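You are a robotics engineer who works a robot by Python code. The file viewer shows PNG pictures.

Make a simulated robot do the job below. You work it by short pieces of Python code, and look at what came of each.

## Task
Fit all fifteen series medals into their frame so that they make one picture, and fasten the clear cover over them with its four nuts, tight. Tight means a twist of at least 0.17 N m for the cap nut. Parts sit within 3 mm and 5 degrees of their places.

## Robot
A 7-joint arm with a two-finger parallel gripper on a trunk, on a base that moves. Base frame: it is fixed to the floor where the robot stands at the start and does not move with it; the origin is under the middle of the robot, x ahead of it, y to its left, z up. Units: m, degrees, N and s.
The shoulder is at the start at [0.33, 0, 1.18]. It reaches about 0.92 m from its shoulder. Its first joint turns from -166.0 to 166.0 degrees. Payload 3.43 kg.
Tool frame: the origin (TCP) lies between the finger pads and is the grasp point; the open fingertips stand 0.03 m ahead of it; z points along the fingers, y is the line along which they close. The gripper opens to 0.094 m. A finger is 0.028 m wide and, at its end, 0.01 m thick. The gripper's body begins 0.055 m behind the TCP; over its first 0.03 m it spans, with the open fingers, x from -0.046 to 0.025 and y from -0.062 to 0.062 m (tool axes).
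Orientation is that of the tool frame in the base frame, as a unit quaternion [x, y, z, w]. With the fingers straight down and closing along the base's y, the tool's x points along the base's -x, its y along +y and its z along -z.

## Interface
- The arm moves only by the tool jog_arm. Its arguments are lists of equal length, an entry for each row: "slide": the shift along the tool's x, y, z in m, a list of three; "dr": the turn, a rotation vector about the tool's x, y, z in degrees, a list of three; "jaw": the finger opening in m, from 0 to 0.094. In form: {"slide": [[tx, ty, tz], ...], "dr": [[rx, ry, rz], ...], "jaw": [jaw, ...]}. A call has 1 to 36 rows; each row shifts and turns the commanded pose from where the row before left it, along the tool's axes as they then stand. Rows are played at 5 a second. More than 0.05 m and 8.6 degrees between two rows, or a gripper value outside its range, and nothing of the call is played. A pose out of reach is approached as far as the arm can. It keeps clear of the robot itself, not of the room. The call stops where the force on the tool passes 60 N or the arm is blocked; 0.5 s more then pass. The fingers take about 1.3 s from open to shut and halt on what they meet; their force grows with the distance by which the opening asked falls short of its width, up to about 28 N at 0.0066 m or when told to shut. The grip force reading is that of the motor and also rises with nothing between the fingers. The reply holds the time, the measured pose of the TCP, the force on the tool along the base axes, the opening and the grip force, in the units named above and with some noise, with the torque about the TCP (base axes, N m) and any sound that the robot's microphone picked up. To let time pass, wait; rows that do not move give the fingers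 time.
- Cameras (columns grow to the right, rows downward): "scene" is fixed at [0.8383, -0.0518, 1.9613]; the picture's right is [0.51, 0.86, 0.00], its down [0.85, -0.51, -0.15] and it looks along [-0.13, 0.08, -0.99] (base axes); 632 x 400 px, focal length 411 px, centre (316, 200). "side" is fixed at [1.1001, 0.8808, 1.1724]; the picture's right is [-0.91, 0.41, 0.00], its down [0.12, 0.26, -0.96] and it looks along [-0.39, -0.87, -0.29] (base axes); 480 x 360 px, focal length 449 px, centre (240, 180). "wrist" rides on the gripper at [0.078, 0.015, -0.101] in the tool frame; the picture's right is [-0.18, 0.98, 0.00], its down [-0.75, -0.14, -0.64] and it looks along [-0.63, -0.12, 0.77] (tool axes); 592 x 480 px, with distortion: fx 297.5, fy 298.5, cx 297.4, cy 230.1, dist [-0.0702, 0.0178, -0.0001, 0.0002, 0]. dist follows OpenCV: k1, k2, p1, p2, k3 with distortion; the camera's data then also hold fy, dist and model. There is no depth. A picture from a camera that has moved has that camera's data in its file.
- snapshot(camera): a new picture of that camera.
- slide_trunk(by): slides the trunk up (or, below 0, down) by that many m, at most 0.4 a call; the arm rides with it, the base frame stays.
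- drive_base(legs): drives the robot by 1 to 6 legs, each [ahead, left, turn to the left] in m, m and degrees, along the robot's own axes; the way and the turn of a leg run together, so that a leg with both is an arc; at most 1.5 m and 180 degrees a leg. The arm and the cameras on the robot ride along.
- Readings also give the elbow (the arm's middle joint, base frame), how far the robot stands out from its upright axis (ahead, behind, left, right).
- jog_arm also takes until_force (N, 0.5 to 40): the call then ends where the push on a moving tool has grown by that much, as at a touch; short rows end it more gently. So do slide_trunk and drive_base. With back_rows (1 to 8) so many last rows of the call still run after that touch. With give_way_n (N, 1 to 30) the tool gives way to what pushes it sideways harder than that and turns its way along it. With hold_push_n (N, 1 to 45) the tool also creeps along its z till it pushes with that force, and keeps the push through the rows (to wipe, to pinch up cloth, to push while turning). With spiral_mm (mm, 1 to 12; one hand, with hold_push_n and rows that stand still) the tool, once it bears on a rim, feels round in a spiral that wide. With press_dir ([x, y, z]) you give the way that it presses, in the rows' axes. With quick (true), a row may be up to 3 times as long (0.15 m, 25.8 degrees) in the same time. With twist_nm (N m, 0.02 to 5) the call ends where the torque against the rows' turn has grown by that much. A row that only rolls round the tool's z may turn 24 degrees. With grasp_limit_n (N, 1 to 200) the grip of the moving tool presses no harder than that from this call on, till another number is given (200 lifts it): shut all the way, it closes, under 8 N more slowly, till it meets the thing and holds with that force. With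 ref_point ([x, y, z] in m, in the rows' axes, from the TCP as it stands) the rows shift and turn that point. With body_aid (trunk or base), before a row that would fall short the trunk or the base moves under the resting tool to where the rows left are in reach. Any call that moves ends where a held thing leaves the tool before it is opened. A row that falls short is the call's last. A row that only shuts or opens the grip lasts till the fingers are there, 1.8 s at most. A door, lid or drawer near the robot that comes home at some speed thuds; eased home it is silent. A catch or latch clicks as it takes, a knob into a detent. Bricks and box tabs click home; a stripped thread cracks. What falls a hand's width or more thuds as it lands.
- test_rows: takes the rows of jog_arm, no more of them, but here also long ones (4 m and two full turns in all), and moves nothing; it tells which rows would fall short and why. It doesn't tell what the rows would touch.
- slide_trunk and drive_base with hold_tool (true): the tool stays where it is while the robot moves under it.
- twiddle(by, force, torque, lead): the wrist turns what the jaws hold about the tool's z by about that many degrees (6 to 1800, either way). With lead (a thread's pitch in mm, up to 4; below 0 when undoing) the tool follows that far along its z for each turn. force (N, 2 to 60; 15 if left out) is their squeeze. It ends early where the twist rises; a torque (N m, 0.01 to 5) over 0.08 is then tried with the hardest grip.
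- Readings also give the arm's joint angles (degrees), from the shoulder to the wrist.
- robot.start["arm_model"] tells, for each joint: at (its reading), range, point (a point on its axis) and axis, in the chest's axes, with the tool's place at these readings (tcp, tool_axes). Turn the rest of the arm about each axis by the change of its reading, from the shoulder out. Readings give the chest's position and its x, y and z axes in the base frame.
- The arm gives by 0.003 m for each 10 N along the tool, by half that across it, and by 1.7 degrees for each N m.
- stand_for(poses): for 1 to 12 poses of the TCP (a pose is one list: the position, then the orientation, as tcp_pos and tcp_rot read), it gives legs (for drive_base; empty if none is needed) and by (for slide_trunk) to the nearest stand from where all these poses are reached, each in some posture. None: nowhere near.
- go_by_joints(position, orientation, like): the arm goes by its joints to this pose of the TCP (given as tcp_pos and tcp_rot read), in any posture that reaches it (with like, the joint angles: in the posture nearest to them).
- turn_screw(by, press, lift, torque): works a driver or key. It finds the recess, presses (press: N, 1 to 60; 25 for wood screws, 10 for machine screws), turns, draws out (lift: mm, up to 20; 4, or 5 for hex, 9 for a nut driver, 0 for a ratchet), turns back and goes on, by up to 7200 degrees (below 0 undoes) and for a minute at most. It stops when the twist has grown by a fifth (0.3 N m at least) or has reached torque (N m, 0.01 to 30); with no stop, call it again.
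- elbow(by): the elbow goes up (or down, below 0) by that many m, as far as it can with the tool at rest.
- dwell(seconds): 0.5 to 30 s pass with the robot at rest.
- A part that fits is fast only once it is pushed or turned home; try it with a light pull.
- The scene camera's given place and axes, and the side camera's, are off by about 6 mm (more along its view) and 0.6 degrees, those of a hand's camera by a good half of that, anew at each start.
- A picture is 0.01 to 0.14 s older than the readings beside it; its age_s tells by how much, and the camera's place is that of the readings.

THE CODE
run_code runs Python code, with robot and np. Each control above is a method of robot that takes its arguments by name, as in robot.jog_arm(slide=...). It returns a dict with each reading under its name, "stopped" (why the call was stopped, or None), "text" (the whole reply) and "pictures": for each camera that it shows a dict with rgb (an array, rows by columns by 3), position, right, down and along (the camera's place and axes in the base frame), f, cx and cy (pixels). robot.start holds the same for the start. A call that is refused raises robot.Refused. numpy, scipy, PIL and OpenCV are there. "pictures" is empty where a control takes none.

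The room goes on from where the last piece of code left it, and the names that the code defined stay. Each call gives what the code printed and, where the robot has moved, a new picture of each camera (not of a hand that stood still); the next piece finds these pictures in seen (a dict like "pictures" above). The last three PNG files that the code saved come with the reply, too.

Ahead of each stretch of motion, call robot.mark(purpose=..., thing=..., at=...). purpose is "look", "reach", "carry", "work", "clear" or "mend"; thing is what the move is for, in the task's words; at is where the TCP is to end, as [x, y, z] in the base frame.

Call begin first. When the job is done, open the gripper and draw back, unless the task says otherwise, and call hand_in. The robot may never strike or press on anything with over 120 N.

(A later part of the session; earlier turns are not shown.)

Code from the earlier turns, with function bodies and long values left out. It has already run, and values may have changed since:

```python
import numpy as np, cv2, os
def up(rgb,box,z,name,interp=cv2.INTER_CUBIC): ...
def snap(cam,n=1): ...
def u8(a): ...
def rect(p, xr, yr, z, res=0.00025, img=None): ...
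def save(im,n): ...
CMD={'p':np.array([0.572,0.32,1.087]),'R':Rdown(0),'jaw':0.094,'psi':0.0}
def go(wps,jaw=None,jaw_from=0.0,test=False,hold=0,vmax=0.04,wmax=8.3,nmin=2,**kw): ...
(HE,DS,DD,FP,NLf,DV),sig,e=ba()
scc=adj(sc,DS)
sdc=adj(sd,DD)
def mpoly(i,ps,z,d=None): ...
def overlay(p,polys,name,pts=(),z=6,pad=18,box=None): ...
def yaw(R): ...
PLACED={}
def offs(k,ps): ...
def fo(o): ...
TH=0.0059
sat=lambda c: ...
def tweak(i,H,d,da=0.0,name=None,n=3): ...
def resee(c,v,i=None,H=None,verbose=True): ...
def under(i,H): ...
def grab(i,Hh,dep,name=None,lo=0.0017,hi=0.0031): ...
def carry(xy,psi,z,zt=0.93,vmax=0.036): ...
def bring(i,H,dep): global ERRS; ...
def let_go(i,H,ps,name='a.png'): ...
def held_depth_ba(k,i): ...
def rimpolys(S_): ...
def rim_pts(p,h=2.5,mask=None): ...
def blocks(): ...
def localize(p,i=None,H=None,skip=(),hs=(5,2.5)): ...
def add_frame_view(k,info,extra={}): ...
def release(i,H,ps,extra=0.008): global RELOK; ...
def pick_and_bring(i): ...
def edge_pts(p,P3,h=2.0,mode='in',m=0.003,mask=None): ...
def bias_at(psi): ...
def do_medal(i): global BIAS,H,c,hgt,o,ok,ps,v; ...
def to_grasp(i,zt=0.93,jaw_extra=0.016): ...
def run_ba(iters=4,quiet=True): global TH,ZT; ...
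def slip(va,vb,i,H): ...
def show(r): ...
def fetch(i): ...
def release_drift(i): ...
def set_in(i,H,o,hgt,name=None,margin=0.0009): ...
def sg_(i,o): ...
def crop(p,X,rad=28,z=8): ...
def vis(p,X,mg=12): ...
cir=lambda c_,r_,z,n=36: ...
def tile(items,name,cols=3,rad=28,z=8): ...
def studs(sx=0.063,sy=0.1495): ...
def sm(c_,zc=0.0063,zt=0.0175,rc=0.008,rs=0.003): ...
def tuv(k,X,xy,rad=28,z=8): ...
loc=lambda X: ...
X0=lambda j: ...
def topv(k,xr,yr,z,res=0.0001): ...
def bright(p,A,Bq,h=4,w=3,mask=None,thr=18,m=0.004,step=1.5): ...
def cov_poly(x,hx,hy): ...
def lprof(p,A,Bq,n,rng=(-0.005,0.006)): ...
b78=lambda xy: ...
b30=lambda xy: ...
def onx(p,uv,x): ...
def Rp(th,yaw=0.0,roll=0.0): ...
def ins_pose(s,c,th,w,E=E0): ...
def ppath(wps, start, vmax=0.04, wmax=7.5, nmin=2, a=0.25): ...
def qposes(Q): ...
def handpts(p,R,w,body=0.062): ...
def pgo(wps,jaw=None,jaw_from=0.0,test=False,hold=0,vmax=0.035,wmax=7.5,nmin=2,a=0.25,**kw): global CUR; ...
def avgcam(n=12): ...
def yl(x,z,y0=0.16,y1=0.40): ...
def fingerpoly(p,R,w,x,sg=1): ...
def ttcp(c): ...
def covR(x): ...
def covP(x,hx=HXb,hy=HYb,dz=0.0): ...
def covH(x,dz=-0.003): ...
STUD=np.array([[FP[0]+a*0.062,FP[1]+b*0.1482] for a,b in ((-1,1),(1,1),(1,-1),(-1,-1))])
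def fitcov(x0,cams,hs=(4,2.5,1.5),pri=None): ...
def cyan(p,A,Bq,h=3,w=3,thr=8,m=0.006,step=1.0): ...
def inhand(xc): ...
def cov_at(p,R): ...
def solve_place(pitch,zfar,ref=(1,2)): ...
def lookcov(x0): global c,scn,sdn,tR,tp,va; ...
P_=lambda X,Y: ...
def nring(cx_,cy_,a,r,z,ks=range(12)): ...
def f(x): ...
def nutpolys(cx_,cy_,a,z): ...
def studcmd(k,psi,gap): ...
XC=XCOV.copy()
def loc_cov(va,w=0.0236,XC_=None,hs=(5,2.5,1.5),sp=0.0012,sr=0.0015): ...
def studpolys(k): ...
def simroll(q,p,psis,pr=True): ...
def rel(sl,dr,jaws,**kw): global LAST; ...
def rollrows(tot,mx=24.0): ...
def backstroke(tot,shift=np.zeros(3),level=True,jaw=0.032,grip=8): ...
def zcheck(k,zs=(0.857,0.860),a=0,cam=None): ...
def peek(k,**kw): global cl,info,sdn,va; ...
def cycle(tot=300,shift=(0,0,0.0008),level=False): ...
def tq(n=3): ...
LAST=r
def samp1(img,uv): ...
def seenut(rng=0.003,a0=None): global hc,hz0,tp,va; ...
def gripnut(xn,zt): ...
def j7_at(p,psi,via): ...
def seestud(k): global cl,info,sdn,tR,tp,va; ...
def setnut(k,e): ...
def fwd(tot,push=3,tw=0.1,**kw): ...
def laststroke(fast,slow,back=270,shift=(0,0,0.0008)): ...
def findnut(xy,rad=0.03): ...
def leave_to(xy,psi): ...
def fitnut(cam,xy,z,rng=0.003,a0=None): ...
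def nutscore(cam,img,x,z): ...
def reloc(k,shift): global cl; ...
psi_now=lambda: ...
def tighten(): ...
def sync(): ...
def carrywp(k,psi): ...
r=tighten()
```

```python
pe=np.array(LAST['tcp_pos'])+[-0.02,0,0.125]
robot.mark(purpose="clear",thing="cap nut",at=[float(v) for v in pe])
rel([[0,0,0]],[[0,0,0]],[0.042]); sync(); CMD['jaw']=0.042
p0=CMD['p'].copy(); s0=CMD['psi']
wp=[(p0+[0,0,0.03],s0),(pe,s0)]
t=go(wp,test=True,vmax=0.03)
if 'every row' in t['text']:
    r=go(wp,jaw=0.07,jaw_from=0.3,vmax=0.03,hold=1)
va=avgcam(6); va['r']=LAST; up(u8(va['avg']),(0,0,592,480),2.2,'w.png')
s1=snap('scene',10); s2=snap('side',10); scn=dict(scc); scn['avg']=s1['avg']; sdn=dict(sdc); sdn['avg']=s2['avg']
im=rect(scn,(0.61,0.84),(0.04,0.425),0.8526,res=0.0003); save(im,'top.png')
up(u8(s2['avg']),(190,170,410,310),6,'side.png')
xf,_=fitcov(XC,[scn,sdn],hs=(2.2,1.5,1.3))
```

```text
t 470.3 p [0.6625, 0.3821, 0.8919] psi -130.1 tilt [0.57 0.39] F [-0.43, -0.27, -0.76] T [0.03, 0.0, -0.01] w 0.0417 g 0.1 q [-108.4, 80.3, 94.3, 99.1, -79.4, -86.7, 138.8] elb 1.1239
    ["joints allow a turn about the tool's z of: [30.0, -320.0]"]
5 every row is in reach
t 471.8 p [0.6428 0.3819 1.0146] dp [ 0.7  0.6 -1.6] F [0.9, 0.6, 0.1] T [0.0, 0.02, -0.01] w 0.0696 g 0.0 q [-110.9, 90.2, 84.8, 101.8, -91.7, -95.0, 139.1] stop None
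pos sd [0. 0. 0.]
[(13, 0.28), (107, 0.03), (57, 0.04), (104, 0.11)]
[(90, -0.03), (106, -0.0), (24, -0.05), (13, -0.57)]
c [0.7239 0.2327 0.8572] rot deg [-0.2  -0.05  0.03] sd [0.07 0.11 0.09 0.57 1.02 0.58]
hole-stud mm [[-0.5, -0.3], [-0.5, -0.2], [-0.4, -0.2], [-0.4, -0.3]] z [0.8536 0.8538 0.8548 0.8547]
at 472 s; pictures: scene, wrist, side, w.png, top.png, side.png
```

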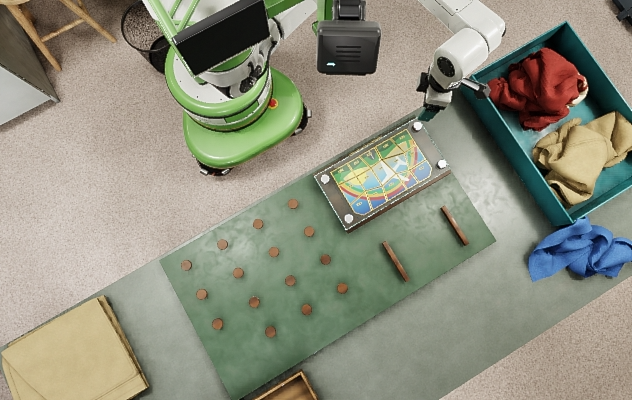

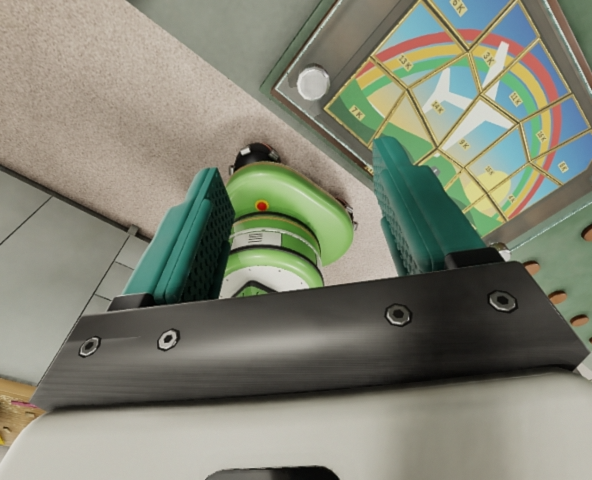

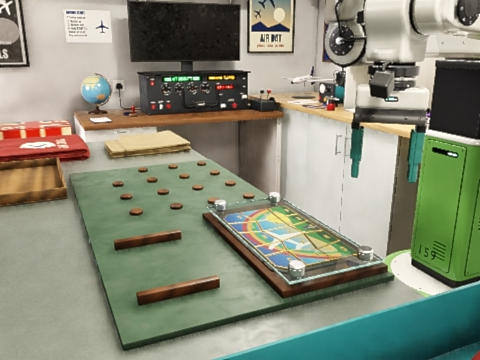

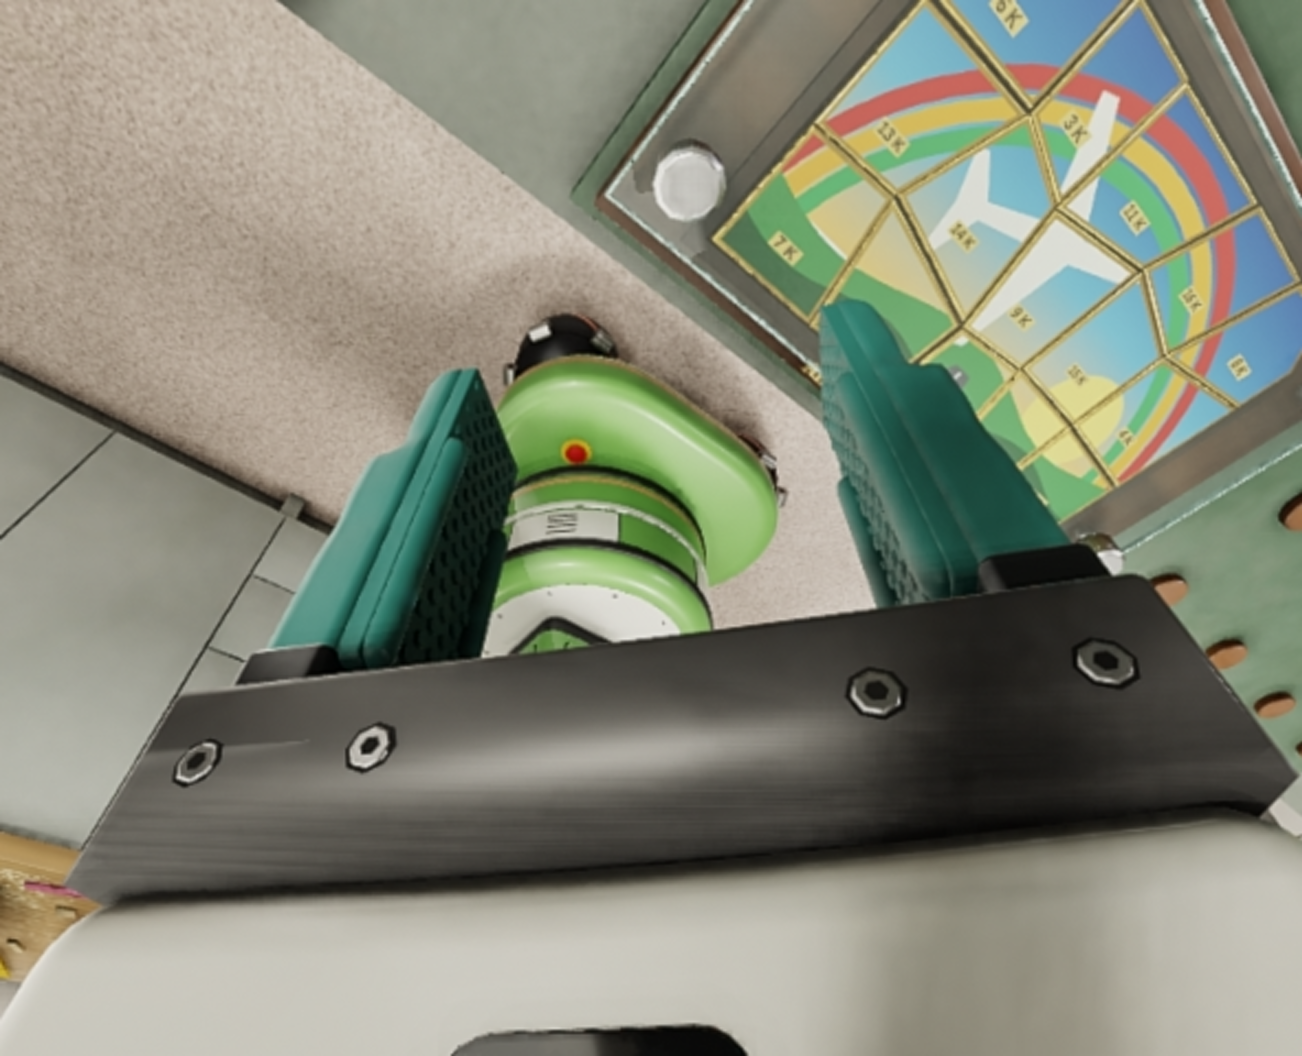

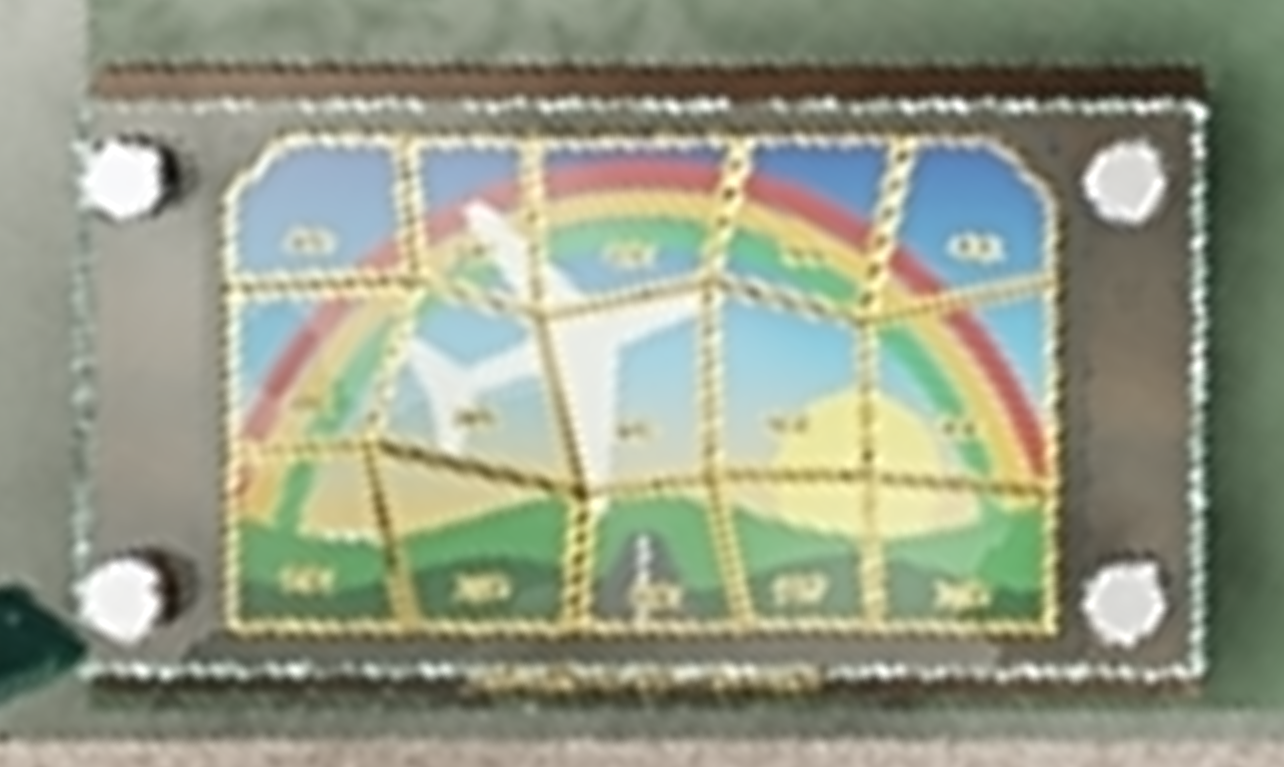

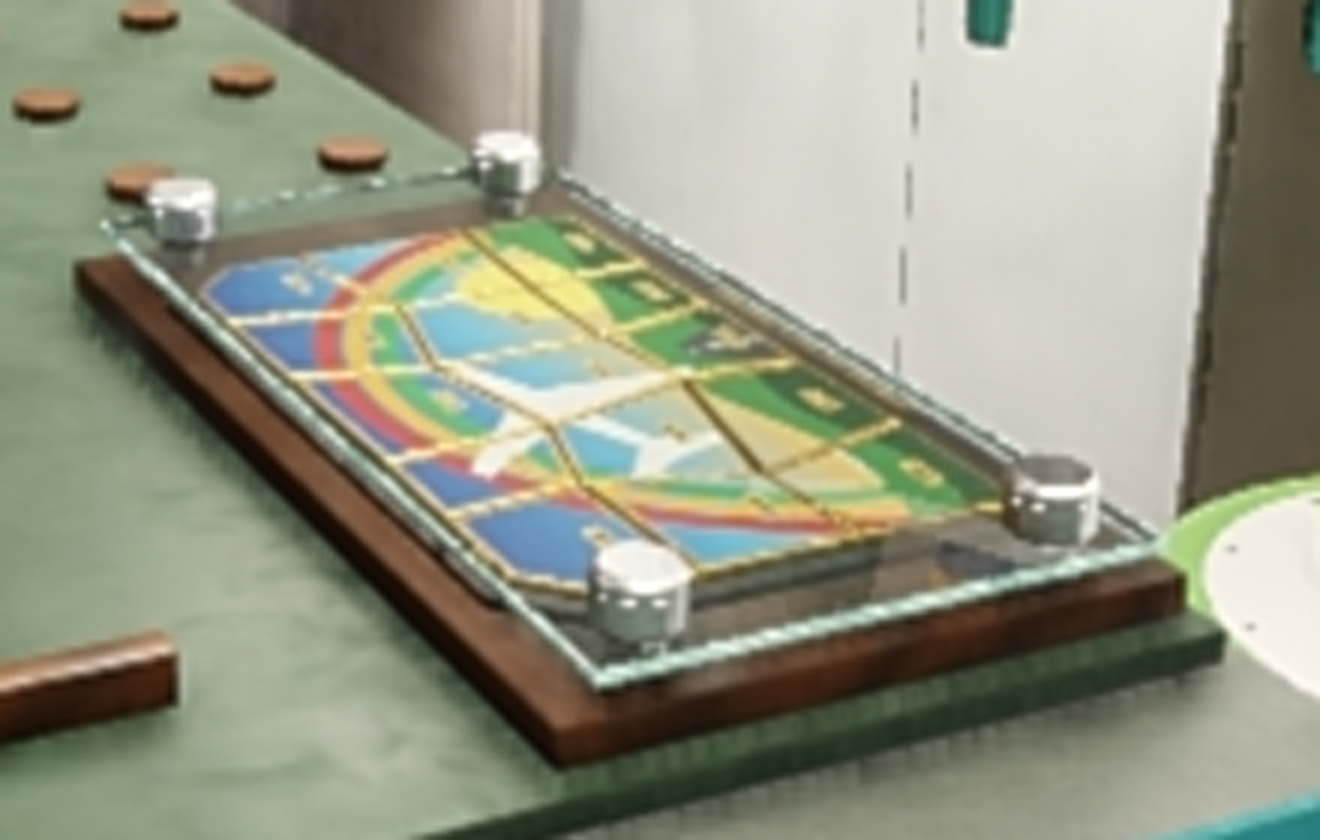

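```python
print({k:fo(offs(k,ps)) for k,ps in PLACED.items()})
overlay(scn,[mpoly(k,ps,FP[3]+TH) for k,ps in PLACED.items()]+[cir(s,0.0104,0.8736) for s in STUD],'o.png',z=10,pad=8)
cl,info=localize(va); print(np.round(info['d']*1e3,2),{k:np.round(d*[1e3,1e3,57.3],2).tolist() for k,d in info['dm'].items()})
overlay(cl,[mpoly(k,ps,FP[3]+TH) for k,ps in PLACED.items()],'o2.png',box=(300,0,592,250),z=4.5);
```

```text
{11: '(-0.49, 0.18) mm 0.22 deg', 1: '(-0.70, 0.81) mm 0.81 deg', 5: '(0.51, 0.18) mm 0.10 deg', 9: '(0.16, 0.41) mm -0.14 deg', 0: '(0.45, 0.22) mm -0.02 deg', 8: '(0.29, 0.44) mm 0.06 deg', 4: '(-0.62, -0.53) mm 0.18 deg', 6: '(0.21, -0.64) mm -0.17 deg', 14: '(-0.01, 0.48) mm 0.20 deg', 13: '(-0.30, -0.07) mm 0.63 deg', 7: '(0.85, -0.12) mm 0.06 deg', 3: '(-0.07, 0.35) mm -0.54 deg', 2: '(0.35, 0.59) mm -0.34 deg', 12: '(1.19, 0.20) mm -0.62 deg', 10: '(0.11, -0.12) mm -0.67 deg'}
[ 1.02 -0.47  1.48  0.54 -0.67  0.19] {11: [-0.0, 0.07, 0.09], 1: [0.0, 0.02, 0.05], 5: [0.1, -0.2, 0.14], 9: [-0.15, 0.11, 0.02], 0: [-0.02, 0.04, -0.01], 8: [-0.06, -0.04, -0.04], 4: [0.0, -0.04, 0.06], 14: [-0.03, 0.01, -0.03], 13: [-0.03, -0.07, -0.02], 7: [0.15, 0.07, -0.03], 3: [0.01, 0.01, 0.03], 10: [0.02, 0.1, 0.01]}
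at 472 s; pictures: o.png, o2.png
```

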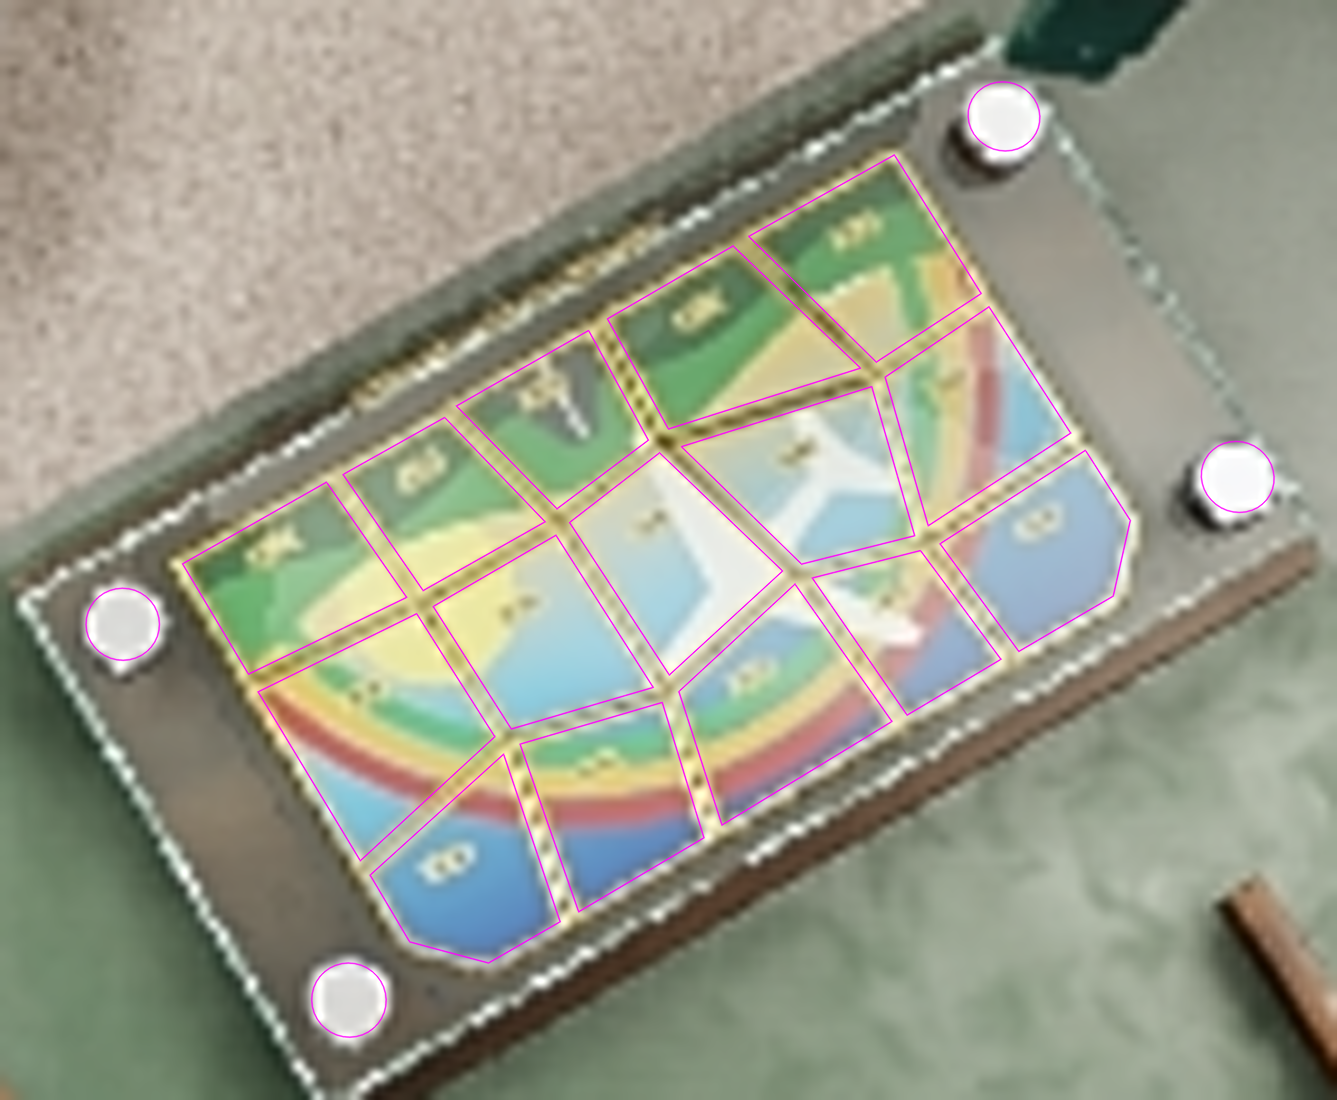

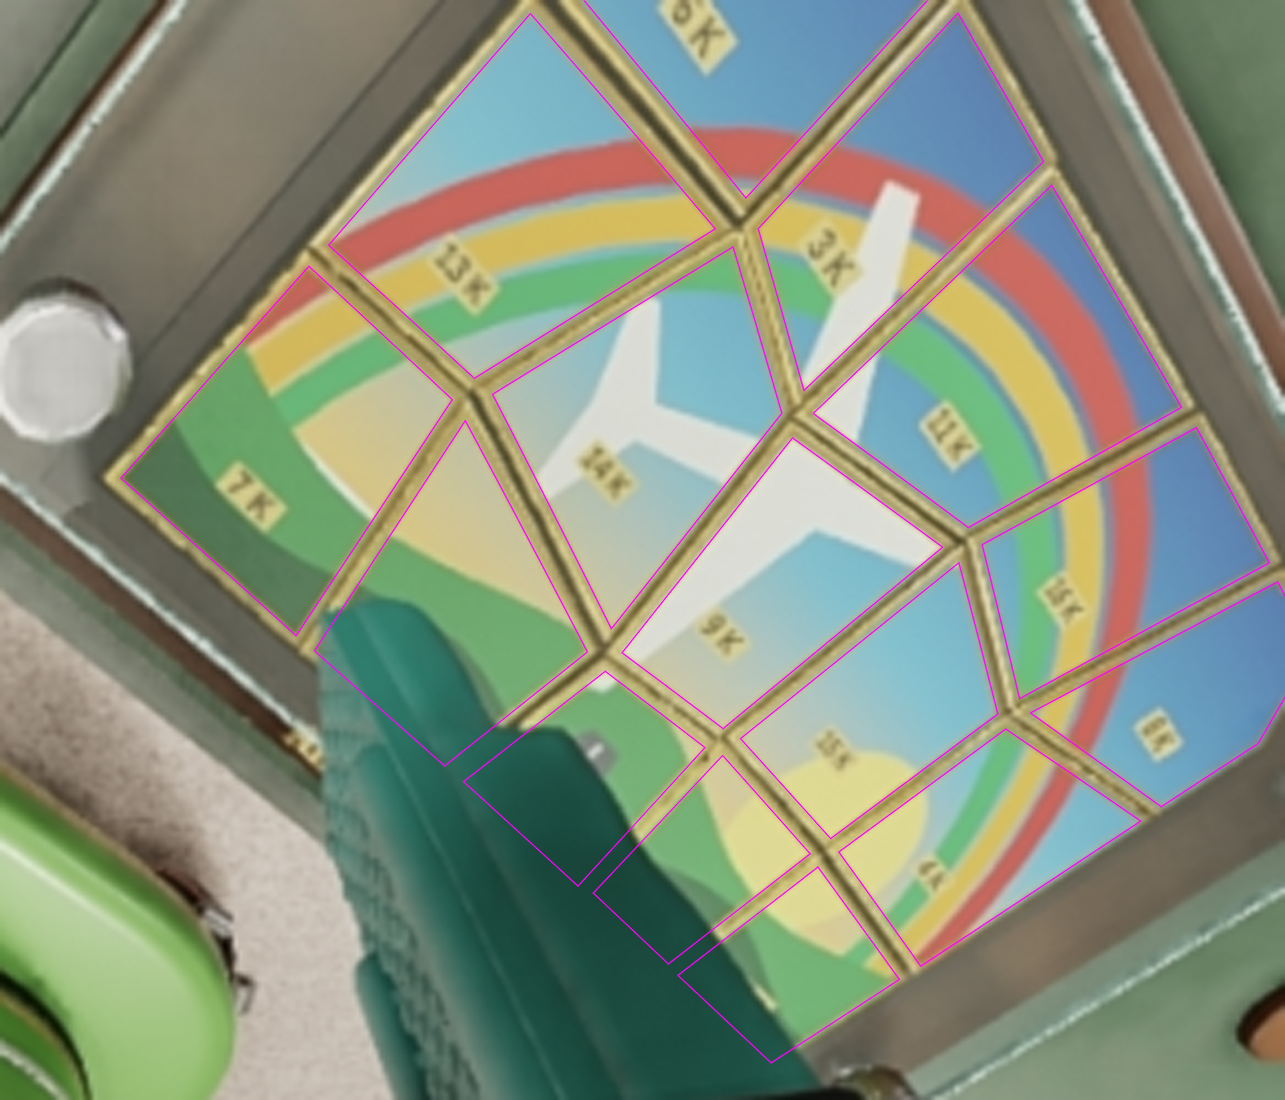

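Request:
hand_in()

```text
Handed in.
```

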